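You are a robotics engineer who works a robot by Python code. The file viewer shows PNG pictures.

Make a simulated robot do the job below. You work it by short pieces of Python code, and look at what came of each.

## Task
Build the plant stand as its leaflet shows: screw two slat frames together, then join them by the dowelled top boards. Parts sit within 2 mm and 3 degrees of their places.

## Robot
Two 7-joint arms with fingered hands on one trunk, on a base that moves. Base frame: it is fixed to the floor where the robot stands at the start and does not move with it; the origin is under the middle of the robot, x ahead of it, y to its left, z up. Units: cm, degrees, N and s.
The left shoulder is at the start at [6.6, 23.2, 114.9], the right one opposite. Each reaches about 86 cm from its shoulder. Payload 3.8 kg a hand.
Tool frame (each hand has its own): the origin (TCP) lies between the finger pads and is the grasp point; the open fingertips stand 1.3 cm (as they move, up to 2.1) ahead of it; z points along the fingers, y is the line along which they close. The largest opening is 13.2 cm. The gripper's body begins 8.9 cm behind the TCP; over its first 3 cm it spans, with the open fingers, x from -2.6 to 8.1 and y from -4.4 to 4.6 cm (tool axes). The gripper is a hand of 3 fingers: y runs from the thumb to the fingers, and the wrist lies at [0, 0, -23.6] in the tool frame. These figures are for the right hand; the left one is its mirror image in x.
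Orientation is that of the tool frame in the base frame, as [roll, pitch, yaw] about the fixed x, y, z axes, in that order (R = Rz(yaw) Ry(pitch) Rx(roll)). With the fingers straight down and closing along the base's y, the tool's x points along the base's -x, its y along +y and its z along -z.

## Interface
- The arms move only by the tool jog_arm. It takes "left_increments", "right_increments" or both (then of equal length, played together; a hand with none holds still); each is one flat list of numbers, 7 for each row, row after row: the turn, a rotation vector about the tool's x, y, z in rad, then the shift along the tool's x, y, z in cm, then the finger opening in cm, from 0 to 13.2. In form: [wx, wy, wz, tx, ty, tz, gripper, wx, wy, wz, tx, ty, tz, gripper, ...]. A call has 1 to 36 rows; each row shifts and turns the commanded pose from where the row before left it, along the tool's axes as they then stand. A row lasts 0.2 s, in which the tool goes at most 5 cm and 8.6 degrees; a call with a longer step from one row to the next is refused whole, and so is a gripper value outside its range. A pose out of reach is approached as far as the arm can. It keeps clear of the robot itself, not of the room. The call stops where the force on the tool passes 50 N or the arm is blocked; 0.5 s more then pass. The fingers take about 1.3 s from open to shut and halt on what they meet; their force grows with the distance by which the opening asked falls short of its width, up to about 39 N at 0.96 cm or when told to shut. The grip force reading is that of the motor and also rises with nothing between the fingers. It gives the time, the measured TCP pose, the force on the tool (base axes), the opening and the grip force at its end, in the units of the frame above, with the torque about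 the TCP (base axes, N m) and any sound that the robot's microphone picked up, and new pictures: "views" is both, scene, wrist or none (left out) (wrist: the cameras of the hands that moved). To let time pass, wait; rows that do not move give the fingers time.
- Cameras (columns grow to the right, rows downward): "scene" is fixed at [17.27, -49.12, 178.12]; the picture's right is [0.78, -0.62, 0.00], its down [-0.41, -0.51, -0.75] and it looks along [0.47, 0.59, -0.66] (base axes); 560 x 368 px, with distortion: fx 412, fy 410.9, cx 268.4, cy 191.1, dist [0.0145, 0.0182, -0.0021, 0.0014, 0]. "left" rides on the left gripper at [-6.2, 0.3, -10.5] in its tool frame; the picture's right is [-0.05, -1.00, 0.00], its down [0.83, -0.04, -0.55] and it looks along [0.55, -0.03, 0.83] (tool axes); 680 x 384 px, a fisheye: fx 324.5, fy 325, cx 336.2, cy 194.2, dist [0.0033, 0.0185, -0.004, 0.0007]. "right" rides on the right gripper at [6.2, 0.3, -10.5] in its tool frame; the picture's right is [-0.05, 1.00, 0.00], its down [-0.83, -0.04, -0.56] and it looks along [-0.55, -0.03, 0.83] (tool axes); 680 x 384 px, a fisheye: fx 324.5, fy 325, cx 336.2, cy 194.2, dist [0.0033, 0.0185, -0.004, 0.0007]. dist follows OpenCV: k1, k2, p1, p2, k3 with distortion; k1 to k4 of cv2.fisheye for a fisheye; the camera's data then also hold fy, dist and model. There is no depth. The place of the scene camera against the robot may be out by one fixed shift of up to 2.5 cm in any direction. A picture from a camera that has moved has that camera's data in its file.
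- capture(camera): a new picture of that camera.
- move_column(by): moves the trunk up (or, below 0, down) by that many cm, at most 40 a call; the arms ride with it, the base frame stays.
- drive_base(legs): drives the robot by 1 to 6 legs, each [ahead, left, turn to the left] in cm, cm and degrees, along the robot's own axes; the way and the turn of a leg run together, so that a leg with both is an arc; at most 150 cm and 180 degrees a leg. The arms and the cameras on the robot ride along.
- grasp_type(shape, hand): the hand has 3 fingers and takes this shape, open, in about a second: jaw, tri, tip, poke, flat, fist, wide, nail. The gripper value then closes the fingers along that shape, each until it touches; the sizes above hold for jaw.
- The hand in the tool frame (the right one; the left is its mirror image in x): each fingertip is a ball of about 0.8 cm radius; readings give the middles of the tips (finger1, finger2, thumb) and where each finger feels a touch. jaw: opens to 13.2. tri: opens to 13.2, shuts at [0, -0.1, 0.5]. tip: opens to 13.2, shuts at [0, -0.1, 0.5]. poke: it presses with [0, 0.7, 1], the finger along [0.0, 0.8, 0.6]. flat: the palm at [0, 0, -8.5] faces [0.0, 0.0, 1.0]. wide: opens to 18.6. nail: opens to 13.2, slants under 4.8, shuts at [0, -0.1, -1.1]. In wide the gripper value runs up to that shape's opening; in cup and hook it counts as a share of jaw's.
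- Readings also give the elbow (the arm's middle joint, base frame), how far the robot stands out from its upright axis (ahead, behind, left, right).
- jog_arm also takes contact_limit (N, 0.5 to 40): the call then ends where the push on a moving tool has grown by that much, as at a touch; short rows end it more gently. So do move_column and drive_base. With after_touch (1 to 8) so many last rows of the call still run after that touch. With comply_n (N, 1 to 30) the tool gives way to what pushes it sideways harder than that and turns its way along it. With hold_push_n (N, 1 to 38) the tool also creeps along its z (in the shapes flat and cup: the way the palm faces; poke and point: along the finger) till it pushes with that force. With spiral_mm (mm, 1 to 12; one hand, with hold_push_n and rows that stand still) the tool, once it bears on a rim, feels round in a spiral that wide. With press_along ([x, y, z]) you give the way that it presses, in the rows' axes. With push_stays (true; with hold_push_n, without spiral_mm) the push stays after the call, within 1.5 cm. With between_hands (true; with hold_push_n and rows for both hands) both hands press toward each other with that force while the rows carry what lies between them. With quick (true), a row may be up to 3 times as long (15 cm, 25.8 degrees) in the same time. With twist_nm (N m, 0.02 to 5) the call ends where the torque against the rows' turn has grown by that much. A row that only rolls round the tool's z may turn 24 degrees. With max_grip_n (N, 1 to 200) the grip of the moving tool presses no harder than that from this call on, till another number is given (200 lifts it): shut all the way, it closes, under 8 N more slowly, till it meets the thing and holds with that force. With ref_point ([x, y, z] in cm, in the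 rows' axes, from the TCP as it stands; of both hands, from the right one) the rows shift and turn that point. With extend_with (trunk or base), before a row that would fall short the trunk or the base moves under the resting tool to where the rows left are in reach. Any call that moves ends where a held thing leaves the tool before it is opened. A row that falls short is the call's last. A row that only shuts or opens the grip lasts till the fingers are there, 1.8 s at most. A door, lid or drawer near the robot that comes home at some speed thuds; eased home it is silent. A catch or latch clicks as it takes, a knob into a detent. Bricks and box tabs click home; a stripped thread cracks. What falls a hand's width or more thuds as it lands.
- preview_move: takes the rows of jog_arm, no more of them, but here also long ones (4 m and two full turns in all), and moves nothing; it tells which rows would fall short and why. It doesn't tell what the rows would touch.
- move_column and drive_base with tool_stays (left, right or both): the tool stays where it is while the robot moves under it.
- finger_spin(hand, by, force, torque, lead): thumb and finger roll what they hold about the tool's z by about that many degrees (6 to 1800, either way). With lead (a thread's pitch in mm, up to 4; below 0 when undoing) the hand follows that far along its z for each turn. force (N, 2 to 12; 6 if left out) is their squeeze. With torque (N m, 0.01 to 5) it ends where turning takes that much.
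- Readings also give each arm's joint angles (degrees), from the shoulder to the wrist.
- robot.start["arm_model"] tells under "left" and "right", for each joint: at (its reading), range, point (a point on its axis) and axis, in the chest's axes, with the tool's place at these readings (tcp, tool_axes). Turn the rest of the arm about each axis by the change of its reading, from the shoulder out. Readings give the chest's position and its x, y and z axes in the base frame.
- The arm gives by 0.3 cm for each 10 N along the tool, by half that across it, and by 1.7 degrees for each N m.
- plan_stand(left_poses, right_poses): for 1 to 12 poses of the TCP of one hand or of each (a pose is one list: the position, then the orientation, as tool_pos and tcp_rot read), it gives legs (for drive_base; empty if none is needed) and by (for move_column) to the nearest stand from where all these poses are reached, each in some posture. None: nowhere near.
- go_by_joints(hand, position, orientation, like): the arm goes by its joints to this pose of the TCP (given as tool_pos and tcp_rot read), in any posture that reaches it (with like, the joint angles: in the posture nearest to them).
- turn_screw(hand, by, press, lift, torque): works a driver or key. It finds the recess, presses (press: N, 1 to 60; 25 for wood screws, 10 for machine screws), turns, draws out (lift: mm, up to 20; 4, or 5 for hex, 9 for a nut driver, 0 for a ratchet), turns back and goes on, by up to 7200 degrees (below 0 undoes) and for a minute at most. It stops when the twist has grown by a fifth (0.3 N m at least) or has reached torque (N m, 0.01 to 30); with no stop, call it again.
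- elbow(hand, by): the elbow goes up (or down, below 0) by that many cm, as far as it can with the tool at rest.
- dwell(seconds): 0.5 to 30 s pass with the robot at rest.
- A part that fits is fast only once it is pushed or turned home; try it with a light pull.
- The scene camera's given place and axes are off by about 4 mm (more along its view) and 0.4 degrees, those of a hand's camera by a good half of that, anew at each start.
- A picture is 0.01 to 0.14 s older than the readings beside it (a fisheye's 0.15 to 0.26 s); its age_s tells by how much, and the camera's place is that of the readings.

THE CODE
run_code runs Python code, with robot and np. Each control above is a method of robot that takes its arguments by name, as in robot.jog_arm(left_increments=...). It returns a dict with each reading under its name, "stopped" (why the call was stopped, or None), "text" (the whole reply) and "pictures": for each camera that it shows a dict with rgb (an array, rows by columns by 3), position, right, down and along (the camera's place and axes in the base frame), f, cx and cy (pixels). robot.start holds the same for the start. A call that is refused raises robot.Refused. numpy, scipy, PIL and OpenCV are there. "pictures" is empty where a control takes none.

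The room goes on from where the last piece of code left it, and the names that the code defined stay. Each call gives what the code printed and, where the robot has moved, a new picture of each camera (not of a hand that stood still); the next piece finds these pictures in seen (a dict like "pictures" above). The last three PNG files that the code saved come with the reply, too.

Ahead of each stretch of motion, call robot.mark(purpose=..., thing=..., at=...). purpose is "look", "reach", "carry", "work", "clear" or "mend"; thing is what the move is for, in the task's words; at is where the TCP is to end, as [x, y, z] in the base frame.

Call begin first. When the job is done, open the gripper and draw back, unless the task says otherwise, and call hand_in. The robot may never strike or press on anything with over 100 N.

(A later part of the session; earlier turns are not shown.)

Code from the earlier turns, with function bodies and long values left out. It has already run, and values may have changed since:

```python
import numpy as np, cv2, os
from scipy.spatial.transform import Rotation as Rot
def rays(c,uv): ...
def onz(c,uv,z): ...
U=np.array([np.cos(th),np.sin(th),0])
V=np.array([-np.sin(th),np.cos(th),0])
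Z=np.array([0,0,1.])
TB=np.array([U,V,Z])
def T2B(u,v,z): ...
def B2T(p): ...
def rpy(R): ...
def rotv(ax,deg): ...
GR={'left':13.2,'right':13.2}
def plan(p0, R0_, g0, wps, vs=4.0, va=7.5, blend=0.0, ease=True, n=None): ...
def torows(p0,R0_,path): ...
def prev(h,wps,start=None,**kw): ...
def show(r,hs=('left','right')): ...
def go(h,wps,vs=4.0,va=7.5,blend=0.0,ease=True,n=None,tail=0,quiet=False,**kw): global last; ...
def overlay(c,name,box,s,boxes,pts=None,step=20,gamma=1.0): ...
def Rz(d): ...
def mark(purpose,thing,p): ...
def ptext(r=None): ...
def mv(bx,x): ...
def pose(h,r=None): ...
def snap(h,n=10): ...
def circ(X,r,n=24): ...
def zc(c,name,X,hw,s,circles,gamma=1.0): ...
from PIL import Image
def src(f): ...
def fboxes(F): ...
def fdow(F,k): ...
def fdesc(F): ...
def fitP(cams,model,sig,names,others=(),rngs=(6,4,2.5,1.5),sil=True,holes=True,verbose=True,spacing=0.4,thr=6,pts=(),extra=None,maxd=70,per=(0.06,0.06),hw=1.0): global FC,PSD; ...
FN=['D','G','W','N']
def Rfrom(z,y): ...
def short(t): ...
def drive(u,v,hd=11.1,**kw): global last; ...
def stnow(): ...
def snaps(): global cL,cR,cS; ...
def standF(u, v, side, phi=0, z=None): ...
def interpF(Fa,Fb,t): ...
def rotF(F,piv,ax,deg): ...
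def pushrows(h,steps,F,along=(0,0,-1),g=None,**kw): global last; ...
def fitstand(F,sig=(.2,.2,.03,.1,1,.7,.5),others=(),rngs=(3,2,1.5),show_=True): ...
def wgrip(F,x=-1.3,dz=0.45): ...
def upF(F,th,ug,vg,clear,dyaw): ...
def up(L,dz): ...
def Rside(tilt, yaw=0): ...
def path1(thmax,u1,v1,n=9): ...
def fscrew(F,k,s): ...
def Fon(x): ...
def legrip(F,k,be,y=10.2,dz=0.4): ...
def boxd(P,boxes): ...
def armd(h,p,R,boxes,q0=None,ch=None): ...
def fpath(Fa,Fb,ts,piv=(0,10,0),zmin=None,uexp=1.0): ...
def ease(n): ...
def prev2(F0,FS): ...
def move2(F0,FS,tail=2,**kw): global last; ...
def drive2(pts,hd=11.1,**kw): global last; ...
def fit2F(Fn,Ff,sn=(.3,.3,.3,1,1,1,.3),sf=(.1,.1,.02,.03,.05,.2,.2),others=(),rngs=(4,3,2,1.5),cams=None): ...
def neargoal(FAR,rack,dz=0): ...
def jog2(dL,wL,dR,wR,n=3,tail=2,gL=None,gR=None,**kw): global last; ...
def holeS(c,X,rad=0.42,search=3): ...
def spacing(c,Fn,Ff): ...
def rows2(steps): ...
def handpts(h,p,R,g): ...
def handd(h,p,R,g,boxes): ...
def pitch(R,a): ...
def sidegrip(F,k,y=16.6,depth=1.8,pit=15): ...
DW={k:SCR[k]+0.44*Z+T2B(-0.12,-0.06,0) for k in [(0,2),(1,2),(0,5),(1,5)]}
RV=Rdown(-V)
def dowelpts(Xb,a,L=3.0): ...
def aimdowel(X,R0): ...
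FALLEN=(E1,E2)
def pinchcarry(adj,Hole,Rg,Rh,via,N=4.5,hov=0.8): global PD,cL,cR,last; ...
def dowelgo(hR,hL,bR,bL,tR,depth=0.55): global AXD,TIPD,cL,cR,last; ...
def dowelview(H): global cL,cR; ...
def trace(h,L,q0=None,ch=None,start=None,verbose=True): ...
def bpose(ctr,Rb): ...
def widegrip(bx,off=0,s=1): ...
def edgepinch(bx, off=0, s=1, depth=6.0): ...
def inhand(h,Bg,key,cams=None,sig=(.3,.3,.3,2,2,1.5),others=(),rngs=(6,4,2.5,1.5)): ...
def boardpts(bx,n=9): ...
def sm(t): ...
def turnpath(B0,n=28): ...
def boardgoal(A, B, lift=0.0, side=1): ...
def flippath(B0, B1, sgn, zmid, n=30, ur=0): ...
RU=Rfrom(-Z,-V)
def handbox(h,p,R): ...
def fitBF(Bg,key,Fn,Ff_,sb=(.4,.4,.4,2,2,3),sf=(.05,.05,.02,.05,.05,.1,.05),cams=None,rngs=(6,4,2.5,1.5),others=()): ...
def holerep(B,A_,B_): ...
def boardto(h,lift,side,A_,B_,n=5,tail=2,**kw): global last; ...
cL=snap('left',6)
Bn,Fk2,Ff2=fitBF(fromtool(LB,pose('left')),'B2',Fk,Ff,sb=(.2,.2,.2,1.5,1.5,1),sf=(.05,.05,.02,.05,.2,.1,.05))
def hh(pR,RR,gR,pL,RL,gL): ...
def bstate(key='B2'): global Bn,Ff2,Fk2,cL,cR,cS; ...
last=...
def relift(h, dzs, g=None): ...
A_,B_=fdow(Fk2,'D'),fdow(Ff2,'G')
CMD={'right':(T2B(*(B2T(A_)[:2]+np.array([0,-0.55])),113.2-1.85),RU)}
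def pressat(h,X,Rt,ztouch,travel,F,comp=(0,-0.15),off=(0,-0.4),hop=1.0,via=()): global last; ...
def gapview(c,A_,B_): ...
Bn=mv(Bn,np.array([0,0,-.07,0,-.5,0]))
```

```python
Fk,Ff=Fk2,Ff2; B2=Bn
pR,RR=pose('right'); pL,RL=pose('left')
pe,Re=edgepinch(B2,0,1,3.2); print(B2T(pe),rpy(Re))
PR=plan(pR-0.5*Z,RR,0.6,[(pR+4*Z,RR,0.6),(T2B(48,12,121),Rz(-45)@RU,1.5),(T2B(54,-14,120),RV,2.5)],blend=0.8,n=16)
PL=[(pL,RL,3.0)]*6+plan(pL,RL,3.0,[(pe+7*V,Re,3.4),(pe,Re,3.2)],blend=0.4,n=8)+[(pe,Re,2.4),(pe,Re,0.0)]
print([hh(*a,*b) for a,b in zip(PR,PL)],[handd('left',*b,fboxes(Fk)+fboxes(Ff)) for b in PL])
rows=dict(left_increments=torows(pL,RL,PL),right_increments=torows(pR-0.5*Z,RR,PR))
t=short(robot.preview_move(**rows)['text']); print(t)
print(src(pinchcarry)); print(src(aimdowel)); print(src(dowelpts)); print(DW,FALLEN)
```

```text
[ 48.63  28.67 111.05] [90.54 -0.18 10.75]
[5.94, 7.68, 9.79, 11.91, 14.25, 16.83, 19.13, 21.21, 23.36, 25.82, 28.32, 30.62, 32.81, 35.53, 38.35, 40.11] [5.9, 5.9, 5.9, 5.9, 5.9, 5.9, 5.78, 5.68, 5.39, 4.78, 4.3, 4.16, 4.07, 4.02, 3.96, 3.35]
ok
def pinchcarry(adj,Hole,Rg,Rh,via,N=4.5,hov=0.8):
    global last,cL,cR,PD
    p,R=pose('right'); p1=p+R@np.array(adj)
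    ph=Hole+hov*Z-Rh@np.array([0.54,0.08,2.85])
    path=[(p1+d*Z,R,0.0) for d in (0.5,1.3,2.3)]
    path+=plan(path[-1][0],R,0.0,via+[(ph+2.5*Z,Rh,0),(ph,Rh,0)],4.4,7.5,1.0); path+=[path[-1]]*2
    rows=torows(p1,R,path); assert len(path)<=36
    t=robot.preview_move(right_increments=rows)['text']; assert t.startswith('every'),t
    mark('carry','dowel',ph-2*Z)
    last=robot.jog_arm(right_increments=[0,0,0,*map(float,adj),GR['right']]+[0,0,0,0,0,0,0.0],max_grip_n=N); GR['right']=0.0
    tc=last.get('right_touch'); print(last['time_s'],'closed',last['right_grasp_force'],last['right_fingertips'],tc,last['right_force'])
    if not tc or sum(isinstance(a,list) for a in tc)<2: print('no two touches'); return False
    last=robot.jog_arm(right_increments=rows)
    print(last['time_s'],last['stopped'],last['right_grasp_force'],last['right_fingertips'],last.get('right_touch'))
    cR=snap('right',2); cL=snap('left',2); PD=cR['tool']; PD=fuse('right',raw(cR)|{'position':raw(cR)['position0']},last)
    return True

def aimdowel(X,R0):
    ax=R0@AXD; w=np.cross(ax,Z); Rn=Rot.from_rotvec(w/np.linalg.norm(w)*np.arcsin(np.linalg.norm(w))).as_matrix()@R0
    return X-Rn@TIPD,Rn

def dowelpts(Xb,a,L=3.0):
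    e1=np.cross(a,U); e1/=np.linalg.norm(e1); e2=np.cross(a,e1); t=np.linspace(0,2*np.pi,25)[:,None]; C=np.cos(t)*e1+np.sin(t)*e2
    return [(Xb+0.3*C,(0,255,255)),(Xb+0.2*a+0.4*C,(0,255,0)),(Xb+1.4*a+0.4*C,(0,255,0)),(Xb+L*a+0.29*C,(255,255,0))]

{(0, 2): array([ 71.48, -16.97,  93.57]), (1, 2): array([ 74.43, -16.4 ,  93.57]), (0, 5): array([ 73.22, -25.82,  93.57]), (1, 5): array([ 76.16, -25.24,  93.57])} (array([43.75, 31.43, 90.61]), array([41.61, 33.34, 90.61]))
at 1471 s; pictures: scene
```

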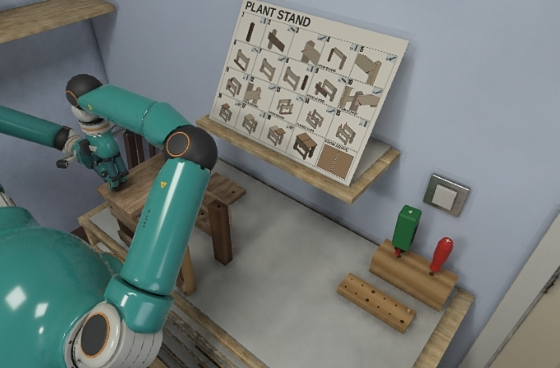

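```python
Re=Rz(-0.8)@RL
PL=[(pL,RL,3.0)]*6+plan(pL,RL,3.0,[(pe+7*V,Re,3.4),(pe,Re,3.2)],blend=0.4,n=8)+[(pe,Re,2.4),(pe,Re,0.0)]
rows=dict(left_increments=torows(pL,RL,PL),right_increments=torows(pR-0.5*Z,RR,PR))
mark('reach','top board',pe)
last=robot.jog_arm(**rows); GR['left']=0.0; GR['right']=2.5; CMD={}; show(last); ptext()
# light pull
mark('work','top board',pe+0.4*Z)
last=robot.jog_arm(**{'left_increments':relift('left',[0.1]*4+[0]*3)}); show(last,('left',)); print(last.get('left_mean force'))
bstate(); gapview(dict(FC[1],rgb=cL['rgb']),A_,B_)
```

```text
left T [ 48.58  28.66 111.06] rot [88.3, -0.5, 11.2] F [0.5, -0.4, 0.7] w 2.06 gf 0.1 J [32.2, 97.9, -20.7, 125.4, 13.1, 48.9, 72.7]
right T [ 54.37 -13.84 120.57] rot [-179.4, -0.4, -78.8] F [0.3, -0.2, 0.3] w 2.22 gf 0.1 J [148.3, 83.9, -93.2, 97.3, -56.0, 109.2, 46.9]
left_touch: [[-1.2, 0.81, 0.47], -, -]
stops so far: 2, the hardest at 83 N
left T [ 48.66  28.73 111.25] rot [88.4, -0.5, 10.7] F [0.4, -1.7, -7.4] w 1.68 gf 38.9 J [32.9, 97.9, -20.8, 125.2, 12.9, 49.3, 73.5]
[0.37, -0.94, -7.2]
fit [('right', 446, 0.23, 0.99), ('left', 322, 0.21, 0.96), ('scene', 723, 0.16, 0.94)] holes []
 x [ 0.    0.18  0.04 -0.44 -0.28 -0.48  0.03  0.06  0.01  0.02 -0.29 -0.37  0.    0.05  0.07  0.01  0.08 -0.44 -0.36 -0.07] sd [0.04 0.03 0.02 0.16 0.06 0.15 0.03 0.03 0.02 0.05 0.06 0.05 0.05 0.03 0.03 0.02 0.04 0.06 0.04 0.04] cam [-0.02 -0.05  0.07  0.08  0.08 -0.    0.01 -0.15  0.17 -0.09 -0.09 -0.11 -0.02  0.02 -0.   -0.02 -0.02 -0.02]
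ctr [ 48.61  24.8  111.05] rpy [-179.89   -0.47   -0.83] hole-dowel near [ 0.11  0.17 -0.01] far [0.11 0.04 0.04] spacing 12.98
feet [42.01 17.66 90.2 ]  fx [-0.018, -1.0, 0.001] fy [-0.006, 0.001, 1.0] fz [-1.0, 0.018, -0.006] rack 0.31
feet [54.98 17.51 90.23]  fx [0.022, 1.0, 0.001] fy [-0.009, -0.001, 1.0] fz [1.0, -0.022, 0.009] rack 0.08
at 1477 s; pictures: scene, right, left, a.png
```

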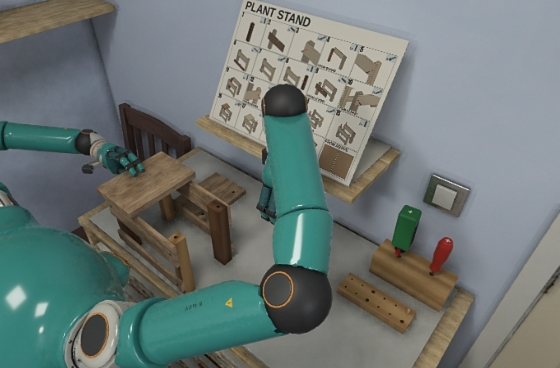

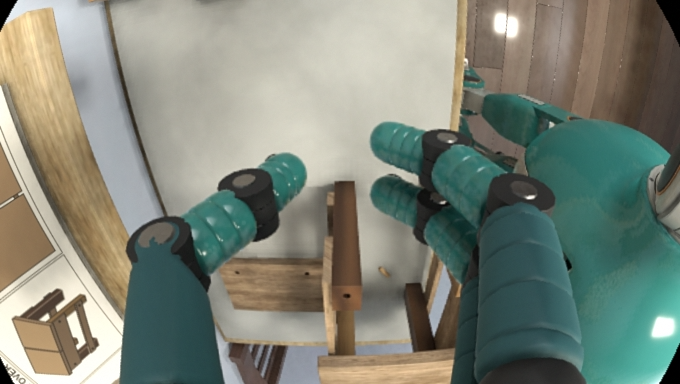

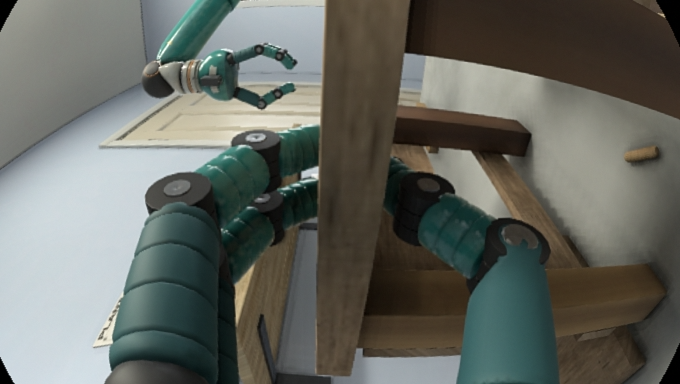

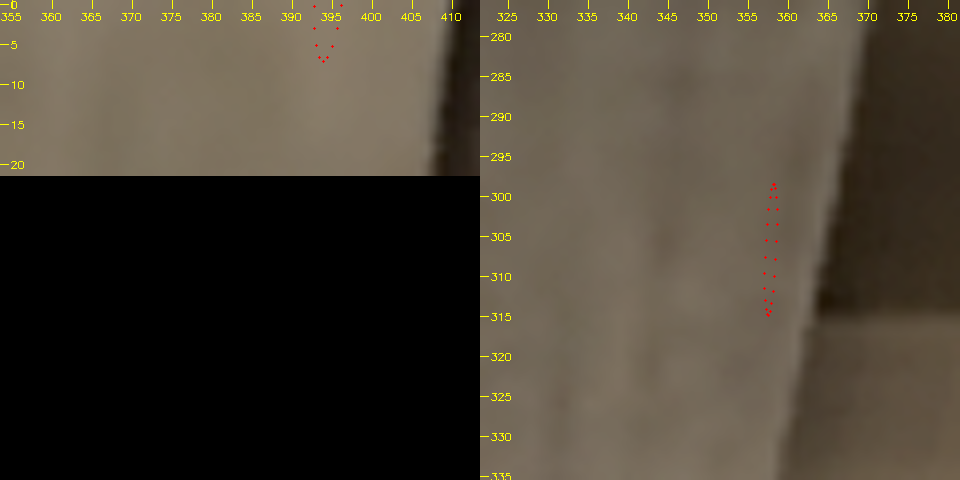

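```python
pL,RL=pose('left'); pc=pL+0.2*Z
p1=pL-0.25*Z; p2=p1+T2B(0.7,-17.3,0)
PL=[(pc-0.25*Z,RL,0.0),(p1,RL,0.0)]+[(p1+(p2-p1)*sm(t),Rz(1.3*sm(2*t))@RL,0.0) for t in np.linspace(0,1,17)[1:]]; PL+=[PL[-1]]*2
rows=torows(pc,RL,PL); t=short(robot.preview_move(left_increments=rows)['text']); print(t)
if t=='ok':
    mark('carry','plant stand',p2)
    last=robot.jog_arm(left_increments=rows); show(last,('left',)); print(last['left_wrist_torque'])
    pN,RN=pose('left'); Q=Rz(1.0)
    def cb(b): return (pN+Q@(b[0]-pL)*np.array([1,1,0])+np.array([0,0,b[0][2]-pN[2]]),Q@b[1],b[2])
    Bn=cb(Bn); Fk=cb(Fk2); Ff=cb(Ff2)
    cR=snap('right',4); cL=snap('left',4); cS=snap('scene',4)
    def rig(x,b,c0): 
        Q=Rz(x[2]); return (c0+Q@(b[0]-c0)+T2B(x[0],x[1],0),Q@b[1],b[2])
    c0=Bn[0].copy()
    x=fitP([cR,cL,cS],lambda x:[rig(x,Bn,c0)]+fboxes(rig(x,Fk,c0))+fboxes(rig(x,Ff,c0)),[.5,.5,2],['B2*']+FN*2,rngs=(8,6,4,3))
    Bn,Fk,Ff=[rig(x,b,c0) for b in (Bn,Fk,Ff)]
    Bn,Fk2,Ff2=fitBF(Bn,'B2',Fk,Ff,sb=(.2,.2,.1,1,1,1),sf=(.2,.2,.03,.1,.6,.6,.15))
    holerep(Bn,fdow(Fk2,'D'),fdow(Ff2,'G')); print(fdesc(Fk2)); print(fdesc(Ff2)); print('right',B2T(fdow(Fk2,'G')),B2T(fdow(Ff2,'D')),np.linalg.norm(fdow(Fk2,'G')-fdow(Ff2,'D')))
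```

```text
ok
left T [ 49.28  11.64 111.12] rot [88.3, -0.4, 12.0] F [-1.5, 4.7, 4.0] w 1.68 gf 39.1 J [72.4, 72.0, -52.9, 133.0, -8.5, 12.9, 91.9]
[-0.07, -0.01, -0.01]
fit [('right', 460, 0.43, 0.78), ('left', 329, 0.34, 0.83), ('scene', 459, 0.27, 0.8)] holes []
 x [ 0.01  0.15 -0.19] sd [0.03 0.03 0.04] cam [-0.08  0.05 -0.11  0.09 -0.16 -0.07 -0.14 -0.07  0.17 -0.07 -0.11  0.2  -0.05 -0.03 -0.01  0.03 -0.03  0.  ]
fit [('right', 459, 0.23, 0.93), ('left', 318, 0.21, 0.94), ('scene', 463, 0.14, 0.94)] holes []
 x [ 0.02 -0.03 -0.1   0.17  0.35  0.42 -0.02  0.01  0.01  0.12  0.38  0.47  0.31 -0.16  0.02 -0.01  0.01  0.51 -0.11 -0.13] sd [0.04 0.04 0.03 0.14 0.06 0.13 0.04 0.04 0.02 0.08 0.07 0.06 0.1  0.04 0.04 0.02 0.07 0.06 0.05 0.09] cam [-0.12 -0.01  0.06  0.06 -0.04  0.02 -0.08 -0.07  0.14 -0.02 -0.06  0.01 -0.05  0.   -0.    0.   -0.03  0.01]
ctr [ 49.33   7.85 110.95] rpy [-179.72   -0.12    0.39] hole-dowel near [ 0.08  0.23 -0.09] far [ 0.06  0.09 -0.08] spacing 13.00
feet [42.78  0.66 90.21]  fx [0.005, -1.0, -0.001] fy [0.0, -0.001, 1.0] fz [-1.0, -0.005, 0.0] rack 0.62
feet [55.62  0.7  90.22]  fx [0.009, 1.0, 0.001] fy [0.0, -0.001, 1.0] fz [1.0, -0.009, -0.0] rack -0.05
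right [ 42.84 -11.37 110.17] [ 55.51 -11.14 110.17] 12.67425246646219
at 1481 s; pictures: scene, left
```

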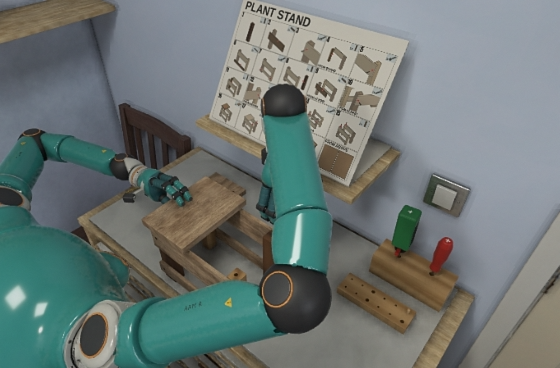

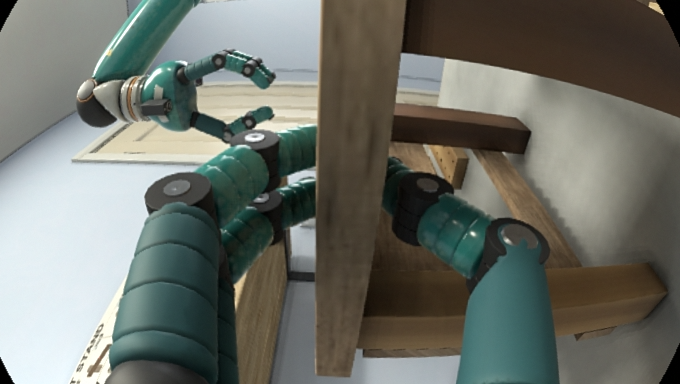

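```python
pL,RL=pose('left')
p1=pL+0.2*V
mark('clear','plant stand',p1+10*V)
PL=[(pL+0.15*V,RL,0.0),(pL+0.3*V,RL,0.0),(pL+0.3*V,RL,1.4),(pL+0.3*V,RL,2.2),(pL+0.3*V,RL,3.2)]+plan(pL+0.3*V,RL,3.2,[(pL+7*V,RL,3.6),(pL+11*V,rotv(U,10)@RL,3.6)],vs=3,blend=0.4); PL+=[PL[-1]]*2
rows=torows(pL,RL,PL); t=short(robot.preview_move(left_increments=rows)['text']); print(t)
if t=='ok':
    last=robot.jog_arm(left_increments=rows); GR['left']=3.6; show(last,('left',))
    snaps()
    Bn,Fk,Ff=fitBF(Bn,'B2',Fk2,Ff2,sb=(.2,.2,.1,1,1,1),sf=(.2,.2,.03,.1,.6,.6,.3))
    def standrep(Bn,Fk,Ff):
        holerep(Bn,fdow(Fk,'D'),fdow(Ff,'G')); print(fdesc(Fk)); print(fdesc(Ff)); print('right',B2T(fdow(Fk,'G')),B2T(fdow(Ff,'D')),np.linalg.norm(fdow(Fk,'G')-fdow(Ff,'D')).round(2))
    standrep(Bn,Fk,Ff)
```

```text
ok
left T [ 49.34  22.43 110.94] rot [98.3, -0.6, 12.3] F [-0.9, -0.8, -0.3] w 3.53 gf 0.1 J [61.7, 94.5, -40.8, 131.6, -3.2, 33.1, 93.1]
fit [('right', 463, 0.21, 0.92), ('left', 424, 0.22, 0.92), ('scene', 484, 0.14, 0.94)] holes []
 x [-0.02 -0.07  0.04 -0.16 -0.03  0.09 -0.    0.02  0.   -0.04  0.01  0.    0.12 -0.01  0.01 -0.   -0.11  0.03 -0.08 -0.26] sd [0.04 0.04 0.02 0.08 0.08 0.14 0.04 0.04 0.02 0.08 0.07 0.06 0.12 0.04 0.04 0.02 0.07 0.06 0.05 0.12] cam [-0.05 -0.05  0.05  0.04 -0.01  0.   -0.08  0.02  0.09 -0.05  0.    0.   -0.04  0.01 -0.   -0.   -0.02  0.  ]
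ctr [ 49.32   7.77 110.99] rpy [-179.88   -0.15    0.48] hole-dowel near [ 0.05  0.15 -0.06] far [ 0.02  0.07 -0.02] spacing 13.02
feet [42.78  0.68 90.21]  fx [0.005, -1.0, -0.0] fy [0.0, -0.0, 1.0] fz [-1.0, -0.005, 0.0] rack 0.74
feet [55.61  0.7  90.22]  fx [0.011, 1.0, -0.001] fy [0.001, 0.001, 1.0] fz [1.0, -0.011, -0.001] rack -0.31
right [ 42.84 -11.38 110.17] [ 55.5  -11.18 110.2 ] 12.66
at 1485 s; pictures: scene, left
```

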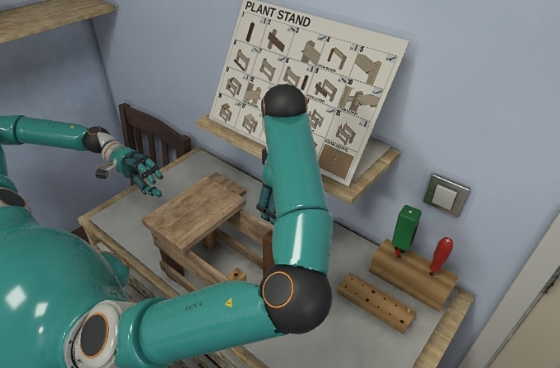

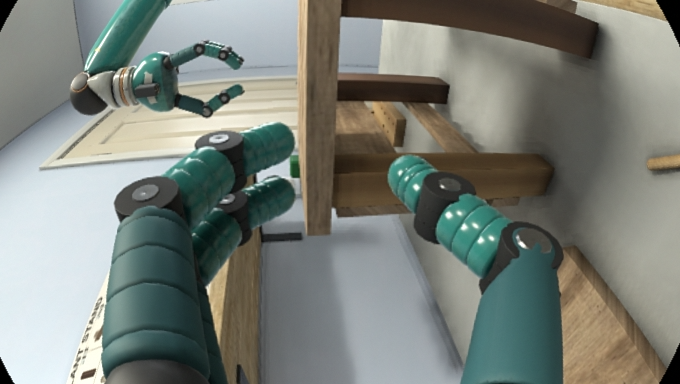

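```python
D0,D1=FALLEN; dD=(D1-D0)/np.linalg.norm(D1-D0); Dc=(D0+D1)/2
Rn=Rfrom(-Z,np.cross(-Z,-dD)); print(TB@Rn)
OB=fboxes(Fk)+fboxes(Ff)+[Bn]; B2=Bn
pL,RL=pose('left')
Rmid=Rot.from_matrix([RL,Rn]).mean().as_matrix()
WL=[(T2B(48.5,27,104),Rmid,3.0),(Dc+5*Z,Rn,2.2)]
P=plan(pL,RL,3.6,WL,blend=1.0); print([handd('left',*q,OB) for q in P],short(prev('left',WL+[(Dc-0.8*Z,Rn,2)])))
RLV=Rfrom(-Z,-U); print((TB@RLV).round(2))
upv=np.array([0.78,0.62,0]); 
Rhor=rotv(V,0)@Rfrom(-V,0.62*Z-0.78*U); print((TB@Rhor).round(2),Rhor@upv)
edge=T2B(49.3,14.57,112.3)
trace('left',[w[:2] for w in WL]+[(Dc,Rn),(T2B(48.5,22,114),RLV),(edge,RLV),(edge+T2B(0,5,2),Rot.from_matrix([RLV,Rhor]).mean().as_matrix()),(edge+4*V,Rhor),(edge,Rhor),(T2B(47,10,119),Rot.from_matrix([RLV,Rhor]).mean().as_matrix()),(T2B(42.8,-11,114),RLV),(T2B(55.5,-11,114),RLV)])
Rview=Rfrom(V*np.cos(np.radians(20))-Z*np.sin(np.radians(20)),-U); print((TB@Rview).round(2))
trace('right',[(T2B(51,-22,114),Rot.from_matrix([RV,Rview]).mean().as_matrix()),(T2B(49,-24,109),Rview)])
```

```text
[[ 0.6 -0.8  0. ]
 [-0.8 -0.6  0. ]
 [ 0.   0.  -1. ]]
[6.39, 6.63, 7.05, 7.51, 8.14, 8.94, 9.8, 9.65, 8.68, 7.89, 7.45, 6.36, 5.36, 4.63, 4.25] ok
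[[ 0. -1.  0.]
 [-1. -0.  0.]
 [ 0.  0. -1.]]
[[ 0.62 -0.78  0.  ]
 [ 0.    0.   -1.  ]
 [ 0.78  0.62  0.  ]] [0. 0. 1.]
  l [ 48.5  27.  104. ] q [ 89.  89. -56. 124. -45.  65. 112.] err 0.0 elbow [ 34.  66. 119.]
  l [48.1 23.6 95.6] q [114.  60. -79. 128. -78.  83. 130.] err 0.0 elbow [ 47.  53. 122.]
  l [48.1 23.6 90.6] q [111.  58. -85. 129. -86.  78. 132.] err 0.0 elbow [ 47.  53. 120.]
  l [ 48.5  22.  114. ] q [138.  60. -76. 111. -54.  96.  83.] err 0.0 elbow [ 43.  51. 133.]
  l [ 49.3  14.6 112.3] q [140.  48. -80. 103. -55.  91.  86.] err 0.0 elbow [ 45.  44. 134.]
  l [ 49.3  19.6 114.3] q [114.  81. -65. 118. -38.  62.  78.] err 0.0 elbow [ 39.  62. 125.]
  l [ 49.3  18.6 112.3] q [ 65.  86. -45. 132.   3.  27.  34.] err 0.0 elbow [ 33.  67. 113.]
  l [ 49.3  14.6 112.3] q [ 73.  79. -51. 133.  -2.  19.  39.] err 0.0 elbow [ 37.  65. 112.]
  l [ 47.  10. 119.] q [135.  68. -78. 114. -35.  54.  87.] err 0.0 elbow [ 41.  55. 131.]
  l [ 42.8 -11.  114. ] q [152.   1. -77.  52. -53.  97.  87.] err 0.0 elbow [ 39.  18. 132.]
  l [ 55.5 -11.  114. ] q [149. -10. -83.  15. -57. 105.  60.] err 2.5 elbow [ 38.  14. 127.]
[[ 0.   -1.    0.  ]
 [-0.34 -0.    0.94]
 [-0.94 -0.   -0.34]]
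  r [ 51. -22. 114.] q [125. 112. -87.  98. -38.  95.  21.] err 0.0 elbow [ 23. -40. 124.]
  r [ 49. -24. 109.] q [103. 116. -99.  92.  -4.  91. -15.] err 0.0 elbow [ 20. -40. 123.]
at 1485 s; pictures: scene
```

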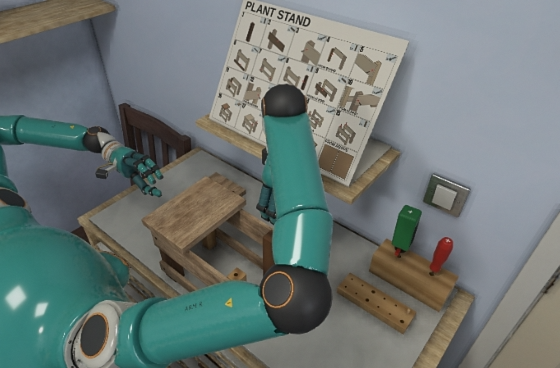

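```python
mark('mend','dowel',Dc)
last=robot.grasp_type(shape='nail',hand='left'); GR['left']=13.2
WL=[(T2B(48.5,27,104),Rmid,5.0),(Dc+3.2*Z,Rn,1.9)]
P=plan(*pose('left'),13.2,WL,blend=1.0); print([handd('left',*q,OB) for q in P])
go('left',WL,blend=1.0,tail=2); print(last['left_fingertips'])
cL=snap('left',6); cS=snap('scene',6)
zc(cL,'a.png',Dc,70,7,dowelpts(D0,dD))
zc(cS,'b.png',Dc,25,14,dowelpts(D0,dD))
```

```text
[7.55, 6.79, 6.22, 6.25, 6.79, 7.62, 8.77, 9.4, 8.73, 8.1, 7.44, 6.34, 5.34, 4.61, 4.23]
left T [48.13 23.59 93.65] rot [-180.0, 0.0, -42.2] F [-1.0, 0.2, 0.2] w 1.83 gf 0.1 J [104.3, 57.4, -71.3, 128.8, -83.5, 88.2, 131.3]
  err [ 0.08 -0.03 -0.15] 0.37 t 1489.7
[[-1.18, 1.6, -1.16], [1.25, 1.59, -1.16], [0.0, -1.71, -1.29]]
at 1490 s; pictures: scene, left, a.png, b.png
```

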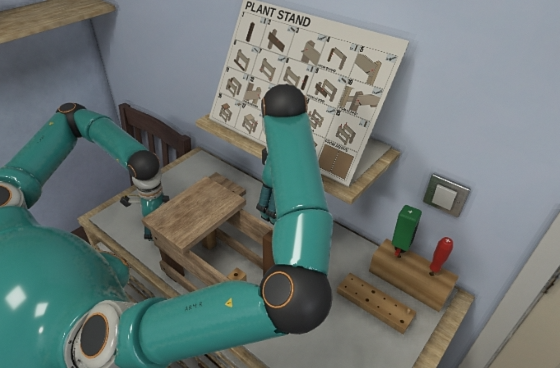

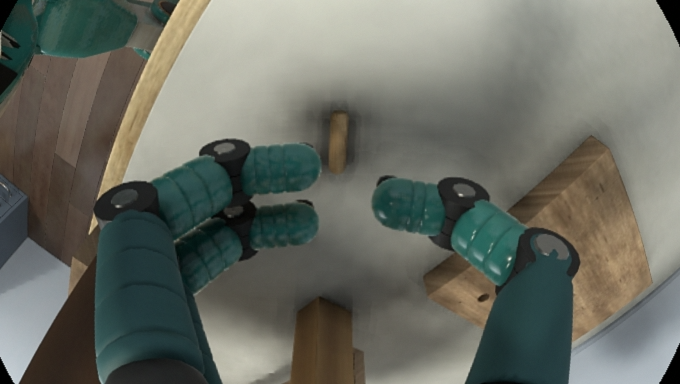

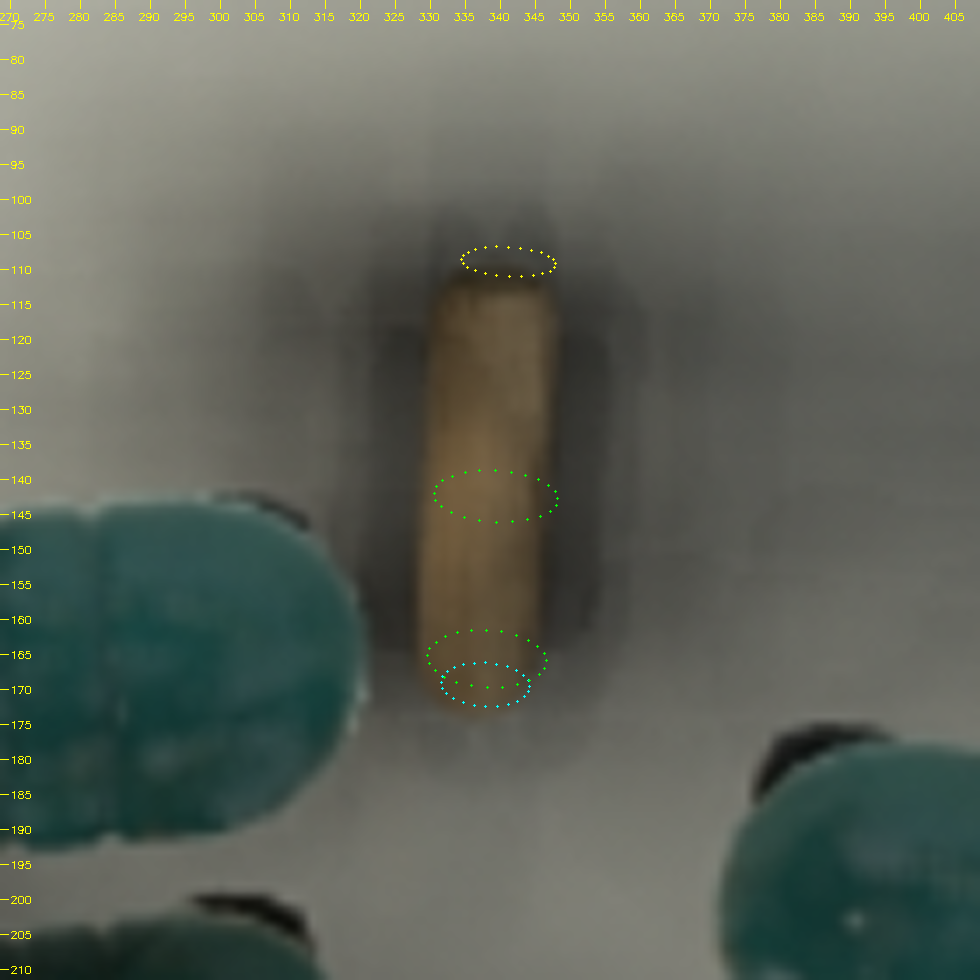

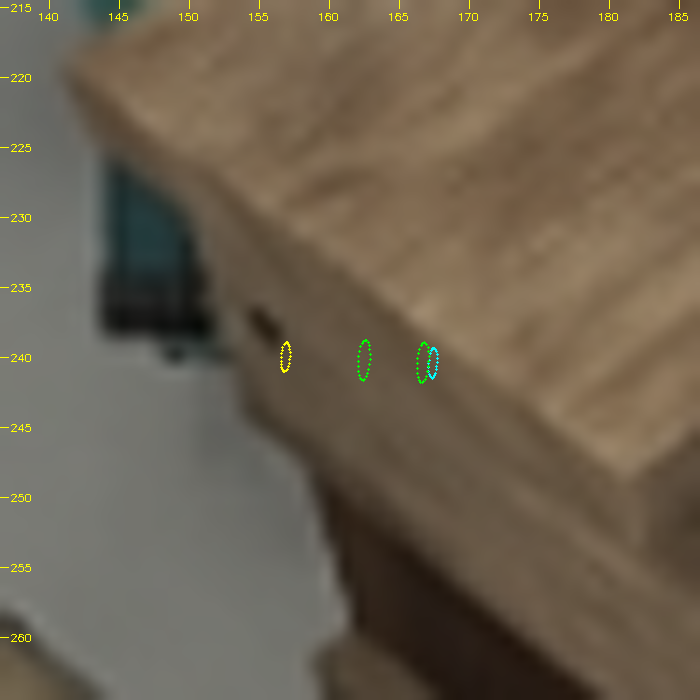

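```python
D1=onz(cL,[(339.4,110.8)],90.61); D0=onz(cL,[(336.7,170.3)],90.61); D0=np.ravel(D0); D1=np.ravel(D1)
dD=(D1-D0)/np.linalg.norm(D1-D0); Dc=(D0+D1)/2; print(B2T(D0),B2T(D1),np.linalg.norm(D1-D0))
Rn=Rfrom(-Z,np.cross(-Z,-dD)); pd=Dc+0.05*Rn[:,1]; pd[2]=90.5
go('left',[(pd+1.2*Z,Rn,1.8),(pd,Rn,1.8)],vs=1.0,blend=0.3)
last=robot.jog_arm(left_increments=[0,0,0,0,0,0,1.8]*6,hold_push_n=3); show(last,('left',)); ptext(); print(last['left_fingertips'])
last=robot.jog_arm(left_increments=[0,0,0,0,0,0,0.0],hold_push_n=3,max_grip_n=5); GR['left']=0.0; show(last,('left',)); ptext(); print(last['left_fingertips'])
last=robot.jog_arm(left_increments=[0,0,0,0,0,-0.8,0.0]*2+[0]*14); show(last,('left',)); ptext(); print(last['left_fingertips'])
cL=snap('left',3); p,R=pose('left'); zc(cL,'a.png',p,70,7,[],gamma=0.7)
```

```text
[48.97 22.34 90.61] [47.17 24.69 90.61] 2.9679138500922932
left T [48.   23.49 90.54] rot [180.0, 0.1, -41.1] F [0.1, -0.7, -0.4] w 1.79 gf 0.1 J [101.1, 56.2, -73.7, 129.3, -88.5, 86.4, 133.1]
  err [ 0.   -0.04  0.07] 0.32 t 1491.1
left T [47.98 23.55 90.02] rot [180.0, 0.1, -41.1] F [-0.3, -1.0, 0.1] w 1.79 gf 0.0 J [100.4, 55.9, -74.2, 129.3, -89.5, 86.1, 133.1]
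stops so far: 2, the hardest at 83 N
[[-1.2, 1.76, -1.07], [1.16, 1.74, -1.19], [0.0, -1.91, -1.16]]
left T [47.94 23.66 89.92] rot [180.0, 0.0, -41.1] F [-1.6, -0.2, 2.3] w 0.2 gf 5.2 J [100.3, 55.9, -74.3, 129.3, -89.7, 86.0, 133.2]
left_touch: [[-1.0, 0.24, -0.5], [0.97, 0.2, -0.57], [0.01, -0.49, -0.57]]
stops so far: 2, the hardest at 83 N
[[-1.25, 0.81, -1.03], [1.2, 0.85, -1.05], [0.02, -1.17, -1.2]]
left T [47.89 23.52 91.44] rot [180.0, 0.1, -41.1] F [-0.1, 0.1, 0.7] w 0.19 gf 5.3 J [101.8, 56.4, -72.8, 129.4, -87.1, 87.2, 133.1]
left_touch: [[-0.98, 0.24, -0.59], [1.11, 0.2, -0.58], [0.09, -0.5, -0.51]]
stops so far: 2, the hardest at 83 N
[[-1.25, 0.81, -1.03], [1.2, 0.85, -1.05], [0.02, -1.17, -1.2]]
at 1495 s; pictures: scene, left, a.png
```

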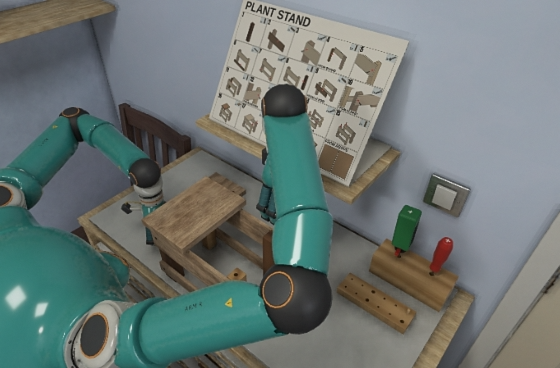

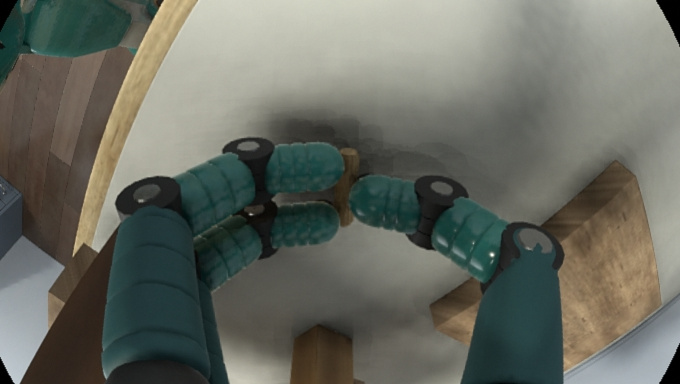

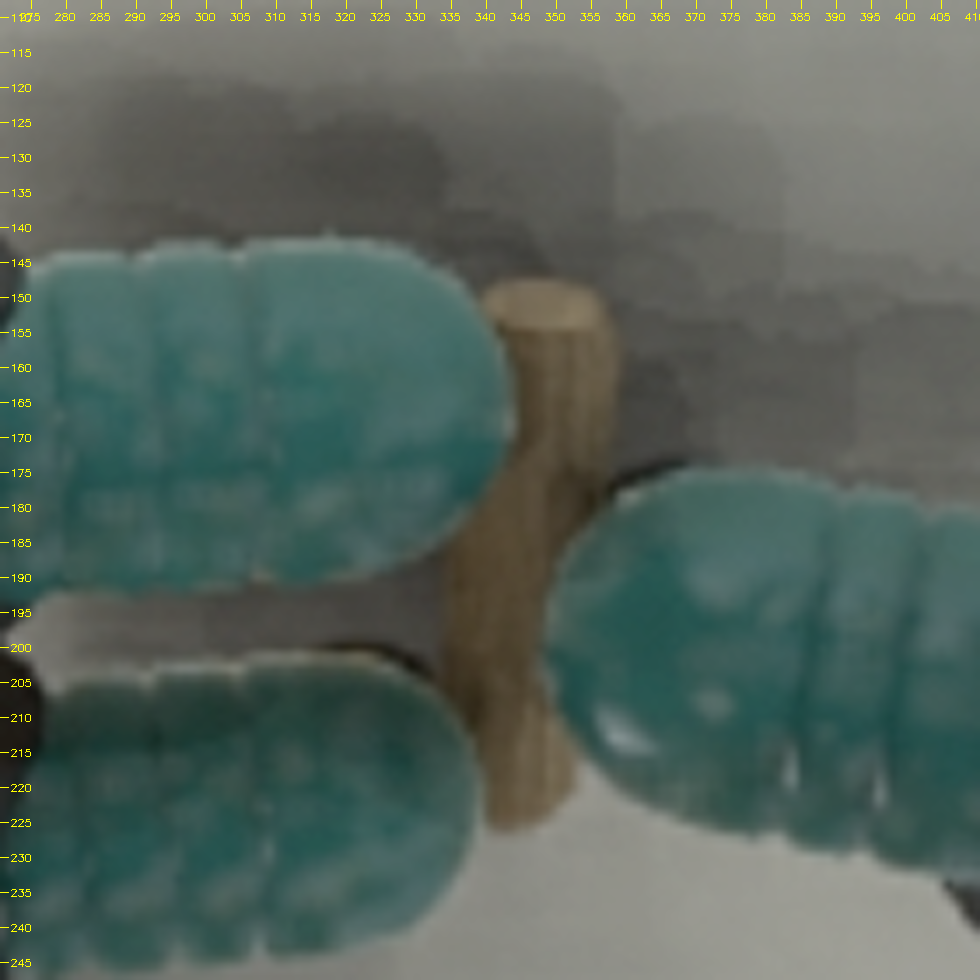

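```python
p,R=pose('left')
def ontool(c,uv,p,R,z):
    d=R.T@rays(c,uv)[0]; o=R.T@(c['position']-p); return o+d*(z-o[2])/d[2]
e0=ontool(cL,(347.8,151),p,R,-0.62); e1=ontool(cL,(343.3,222),p,R,-0.62); print(e0,e1,np.linalg.norm(e1-e0))
DL=(e0+e1)/2
by=B2[1][:,1]; EDGE=B2[0]-by*B2[2][1]/2; EDGE[2]=B2[0][2]+0.87; print(B2T(EDGE))
Rp=Rfrom(-Z,np.cross(-Z,by)); pp=EDGE+0.35*by+0.4*Z-Rp@DL
W=[(T2B(48.2,24.5,108),Rot.from_matrix([R,Rp]).mean().as_matrix(),0),(T2B(48.6,22,114.5),Rp,0),(pp+1.6*Z,Rp,0),(pp+0.9*Z,Rp,0)]
P=plan(p,R,0,W,4,7.5,0.7); print([handd('left',q[0],q[1],0.3,OB) for q in P],short(prev('left',W)))
mark('mend','dowel',pp)
go('left',W,blend=0.7,tail=2); ptext()
cL=snap('left',3); cS=snap('scene',3)
x=fitP([cL,cS],lambda x:[mv(B2,x)],[.15,.15,.05,.2,.2,.3],['B2*'],others=fboxes(Fk)+fboxes(Ff)); Bt=mv(B2,x)
overlay(dict(FC[0],rgb=cL['rgb']),'a.png',(260,110,430,260),6,[Bt])
```

```text
[-1.41 -0.14 -0.62] [ 1.6  -0.18 -0.62] 3.0104132650316644
[ 49.26  14.57 111.86]
[4.33, 4.77, 5.14, 5.45, 5.63, 6.15, 6.15, 4.93, 2.02, 0.13, -0.64] ok
left T [ 49.03  14.3  112.48] rot [-179.9, 0.2, -78.4] F [0.0, 0.4, -0.6] w 0.19 gf 5.1 J [130.7, 44.5, -66.1, 103.2, -61.1, 100.2, 93.1]
  err [ 0.   -0.05  0.03] 0.2 t 1497.7
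left_touch: [[-1.09, 0.14, -0.51], [1.13, 0.18, -0.6], [0.14, -0.58, -0.5]]
stops so far: 2, the hardest at 83 N
fit [('left', 89, 0.2, 0.98), ('scene', 137, 0.17, 0.95)] holes []
 x [ 0.02 -0.05  0.04 -0.16  0.16  0.05] sd [0.04 0.04 0.04 0.09 0.11 0.09] cam [-0.01 -0.03  0.08  0.04 -0.01  0.02 -0.   -0.01  0.    0.01 -0.   -0.  ]
at 1498 s; pictures: scene, left, a.png
```

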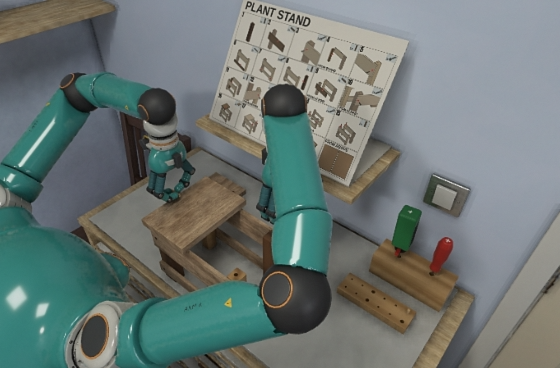

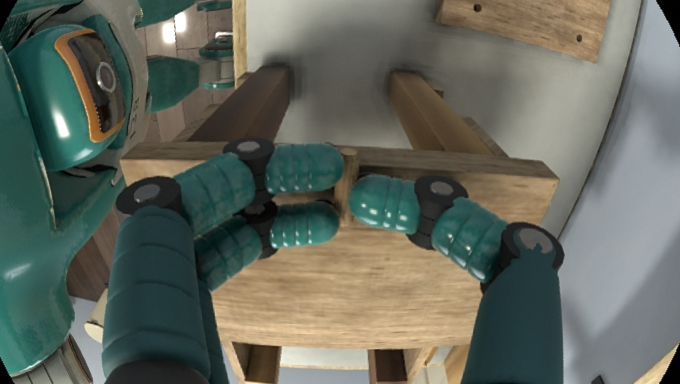

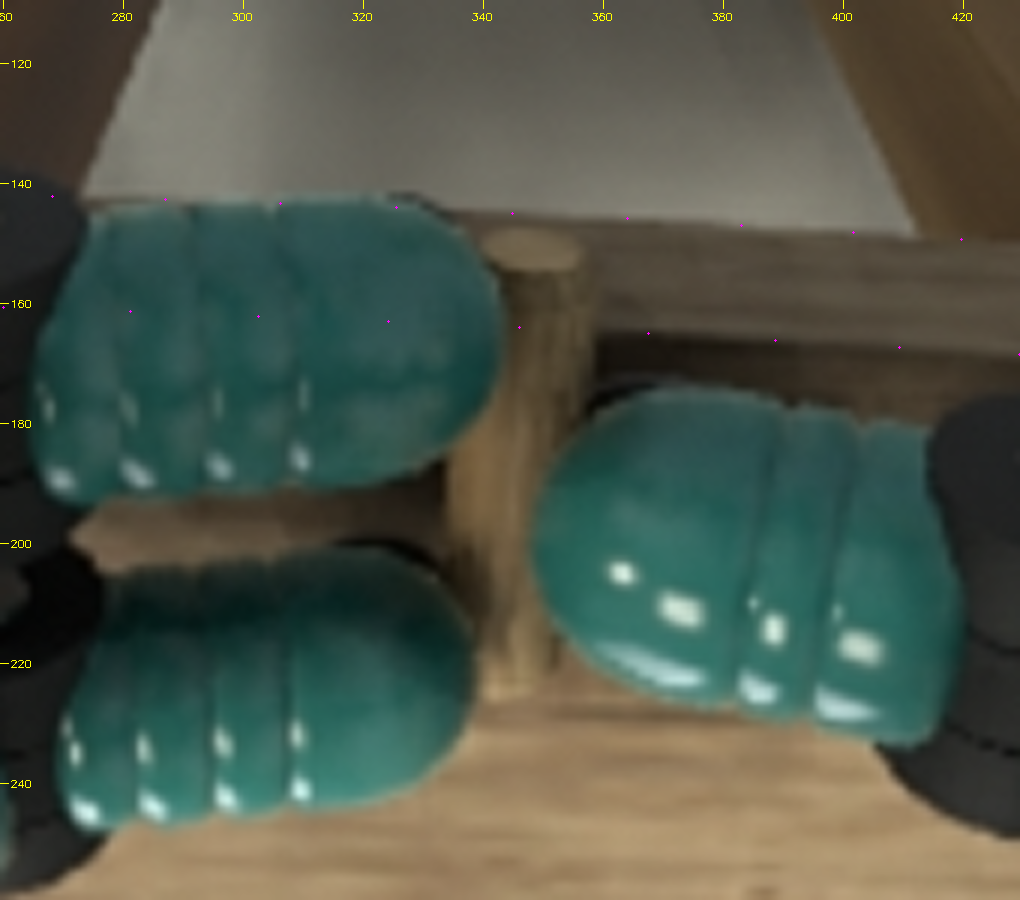

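```python
p,R=pose('left')
E=ontool(cL,(380,165.6),p,R,p[2]-111.89); print('edge in tool',E,'end',e0)
dx=(E[0]-e0[0])-1.17; print('shift',dx)
p1=p+dx*R[:,0]; p1[2]=111.89-0.25
go('left',[(p1+0.45*Z,R,0.0),(p1,R,0.0)],vs=0.2,ease=False,contact_limit=1.5); ptext()
last=robot.jog_arm(left_increments=[0,0,0,0,0,0,0.0]*3,hold_push_n=1.5); show(last,('left',)); ptext()
cL=snap('left',2); p,R=pose('left'); zc(cL,'a.png',p,70,7,[],gamma=0.7)
```

```text
edge in tool [-0.23 -1.52  0.68] end [-1.41 -0.14 -0.62]
shift 0.017429987792007218
STOPPED stopped in row 5 (left hand): the force on the tool changed by as much as was asked; the commanded pose now lies on the row's line, as far along as the tool got
left T [ 49.03  14.43 111.64] rot [-179.9, 0.1, -78.3] F [-0.3, -0.6, -0.2] w 0.21 gf 4.7 J [129.9, 44.5, -66.3, 104.2, -61.7, 99.4, 93.5]
  err [-0.08  0.02  0.07] 0.12 t 1499.4
left_touch: [[-1.03, 0.17, -0.55], [0.99, 0.1, -0.54], [0.08, -0.5, -0.59]]
stops so far: 2, the hardest at 83 N
stopped in row 5 (left hand): the force on the tool changed by as much as was asked; the commanded pose now lies on the row's line, as far along as the tool got
left T [ 49.06  14.46 111.63] rot [-179.9, 0.0, -78.3] F [-1.0, -0.5, 2.5] w 0.28 gf 5.2 J [129.9, 44.6, -66.3, 104.2, -61.8, 99.4, 93.4]
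left_touch: [[-1.06, 0.16, -0.53], [1.03, 0.16, -0.49], [0.02, -0.45, -0.65]]
stops so far: 2, the hardest at 83 N
at 1500 s; pictures: scene, left, a.png
```

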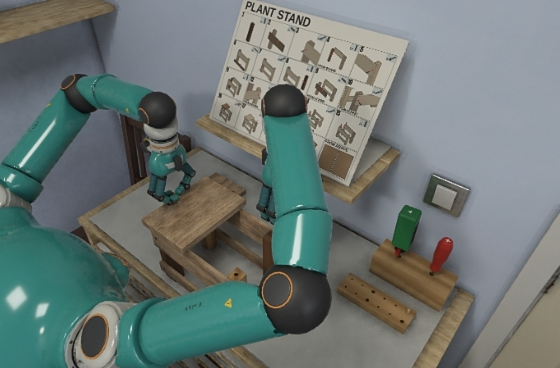

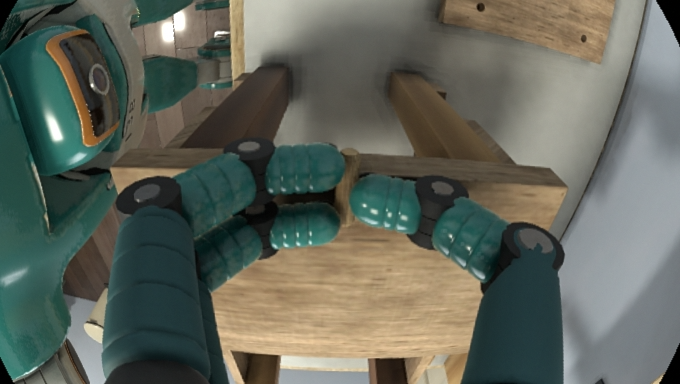

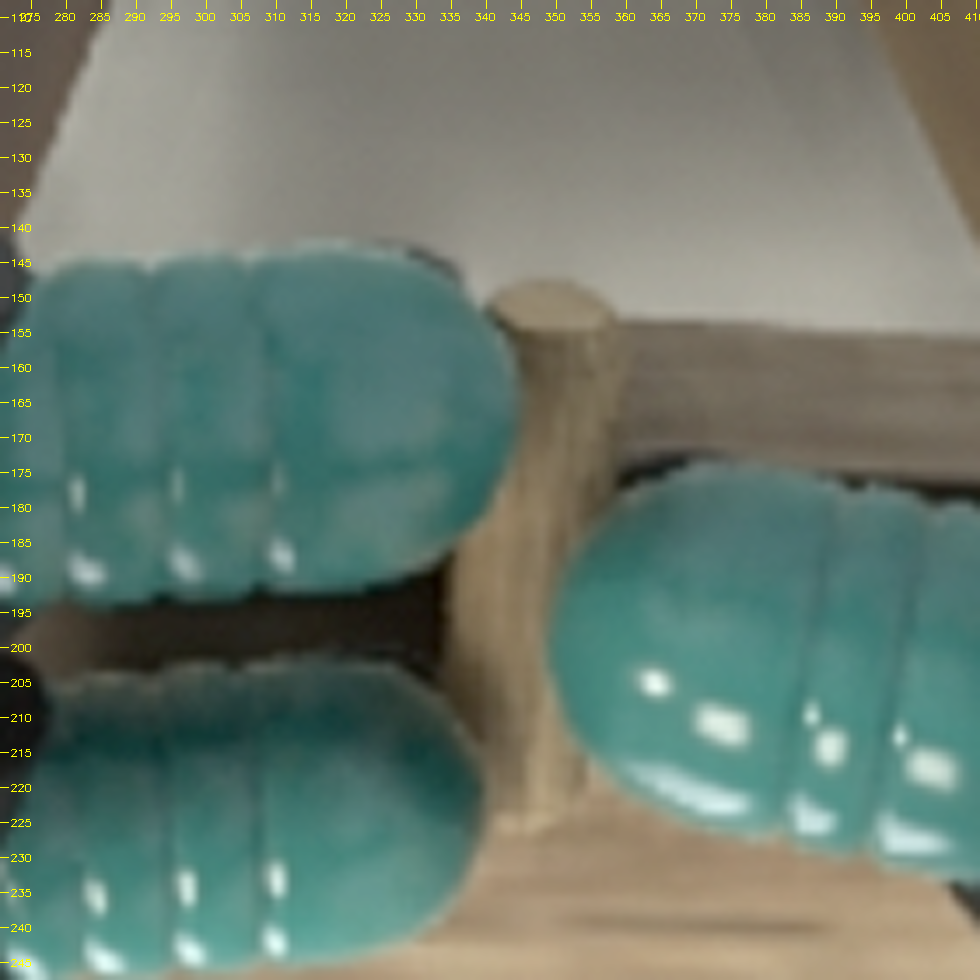

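```python
E=ontool(cL,(400,176.6),p,R,p[2]-111.89); print('edge in tool',E,'overhang',E[0]-e0[0])
rows=[]
for g_,dz in ((0.33,0),(0.33,0),(0.66,0),(0.66,0),(1.0,0),(1.0,0),(1.35,0),(1.35,0),(1.35,-0.3),(1.35,-0.6),(1.35,-0.8),(1.35,0),(1.35,0)): rows+=[0,0,0,0,0,dz,g_]
last=robot.jog_arm(left_increments=rows); GR['left']=1.35; show(last,('left',)); ptext()
cL=snap('left',4); cS=snap('scene',4); p,R=pose('left'); zc(cL,'a.png',p+1.2*R[:,2],70,7,[],gamma=0.8)
```

```text
edge in tool [-0.27 -2.17 -0.17] overhang 1.1422034767608418
left T [ 49.06  14.26 113.25] rot [-179.9, 0.0, -78.3] F [-0.3, -0.4, -0.4] w 1.33 gf 0.0 J [131.3, 44.4, -65.6, 102.1, -60.6, 101.0, 92.8]
stops so far: 2, the hardest at 83 N
at 1503 s; pictures: scene, left, a.png
```

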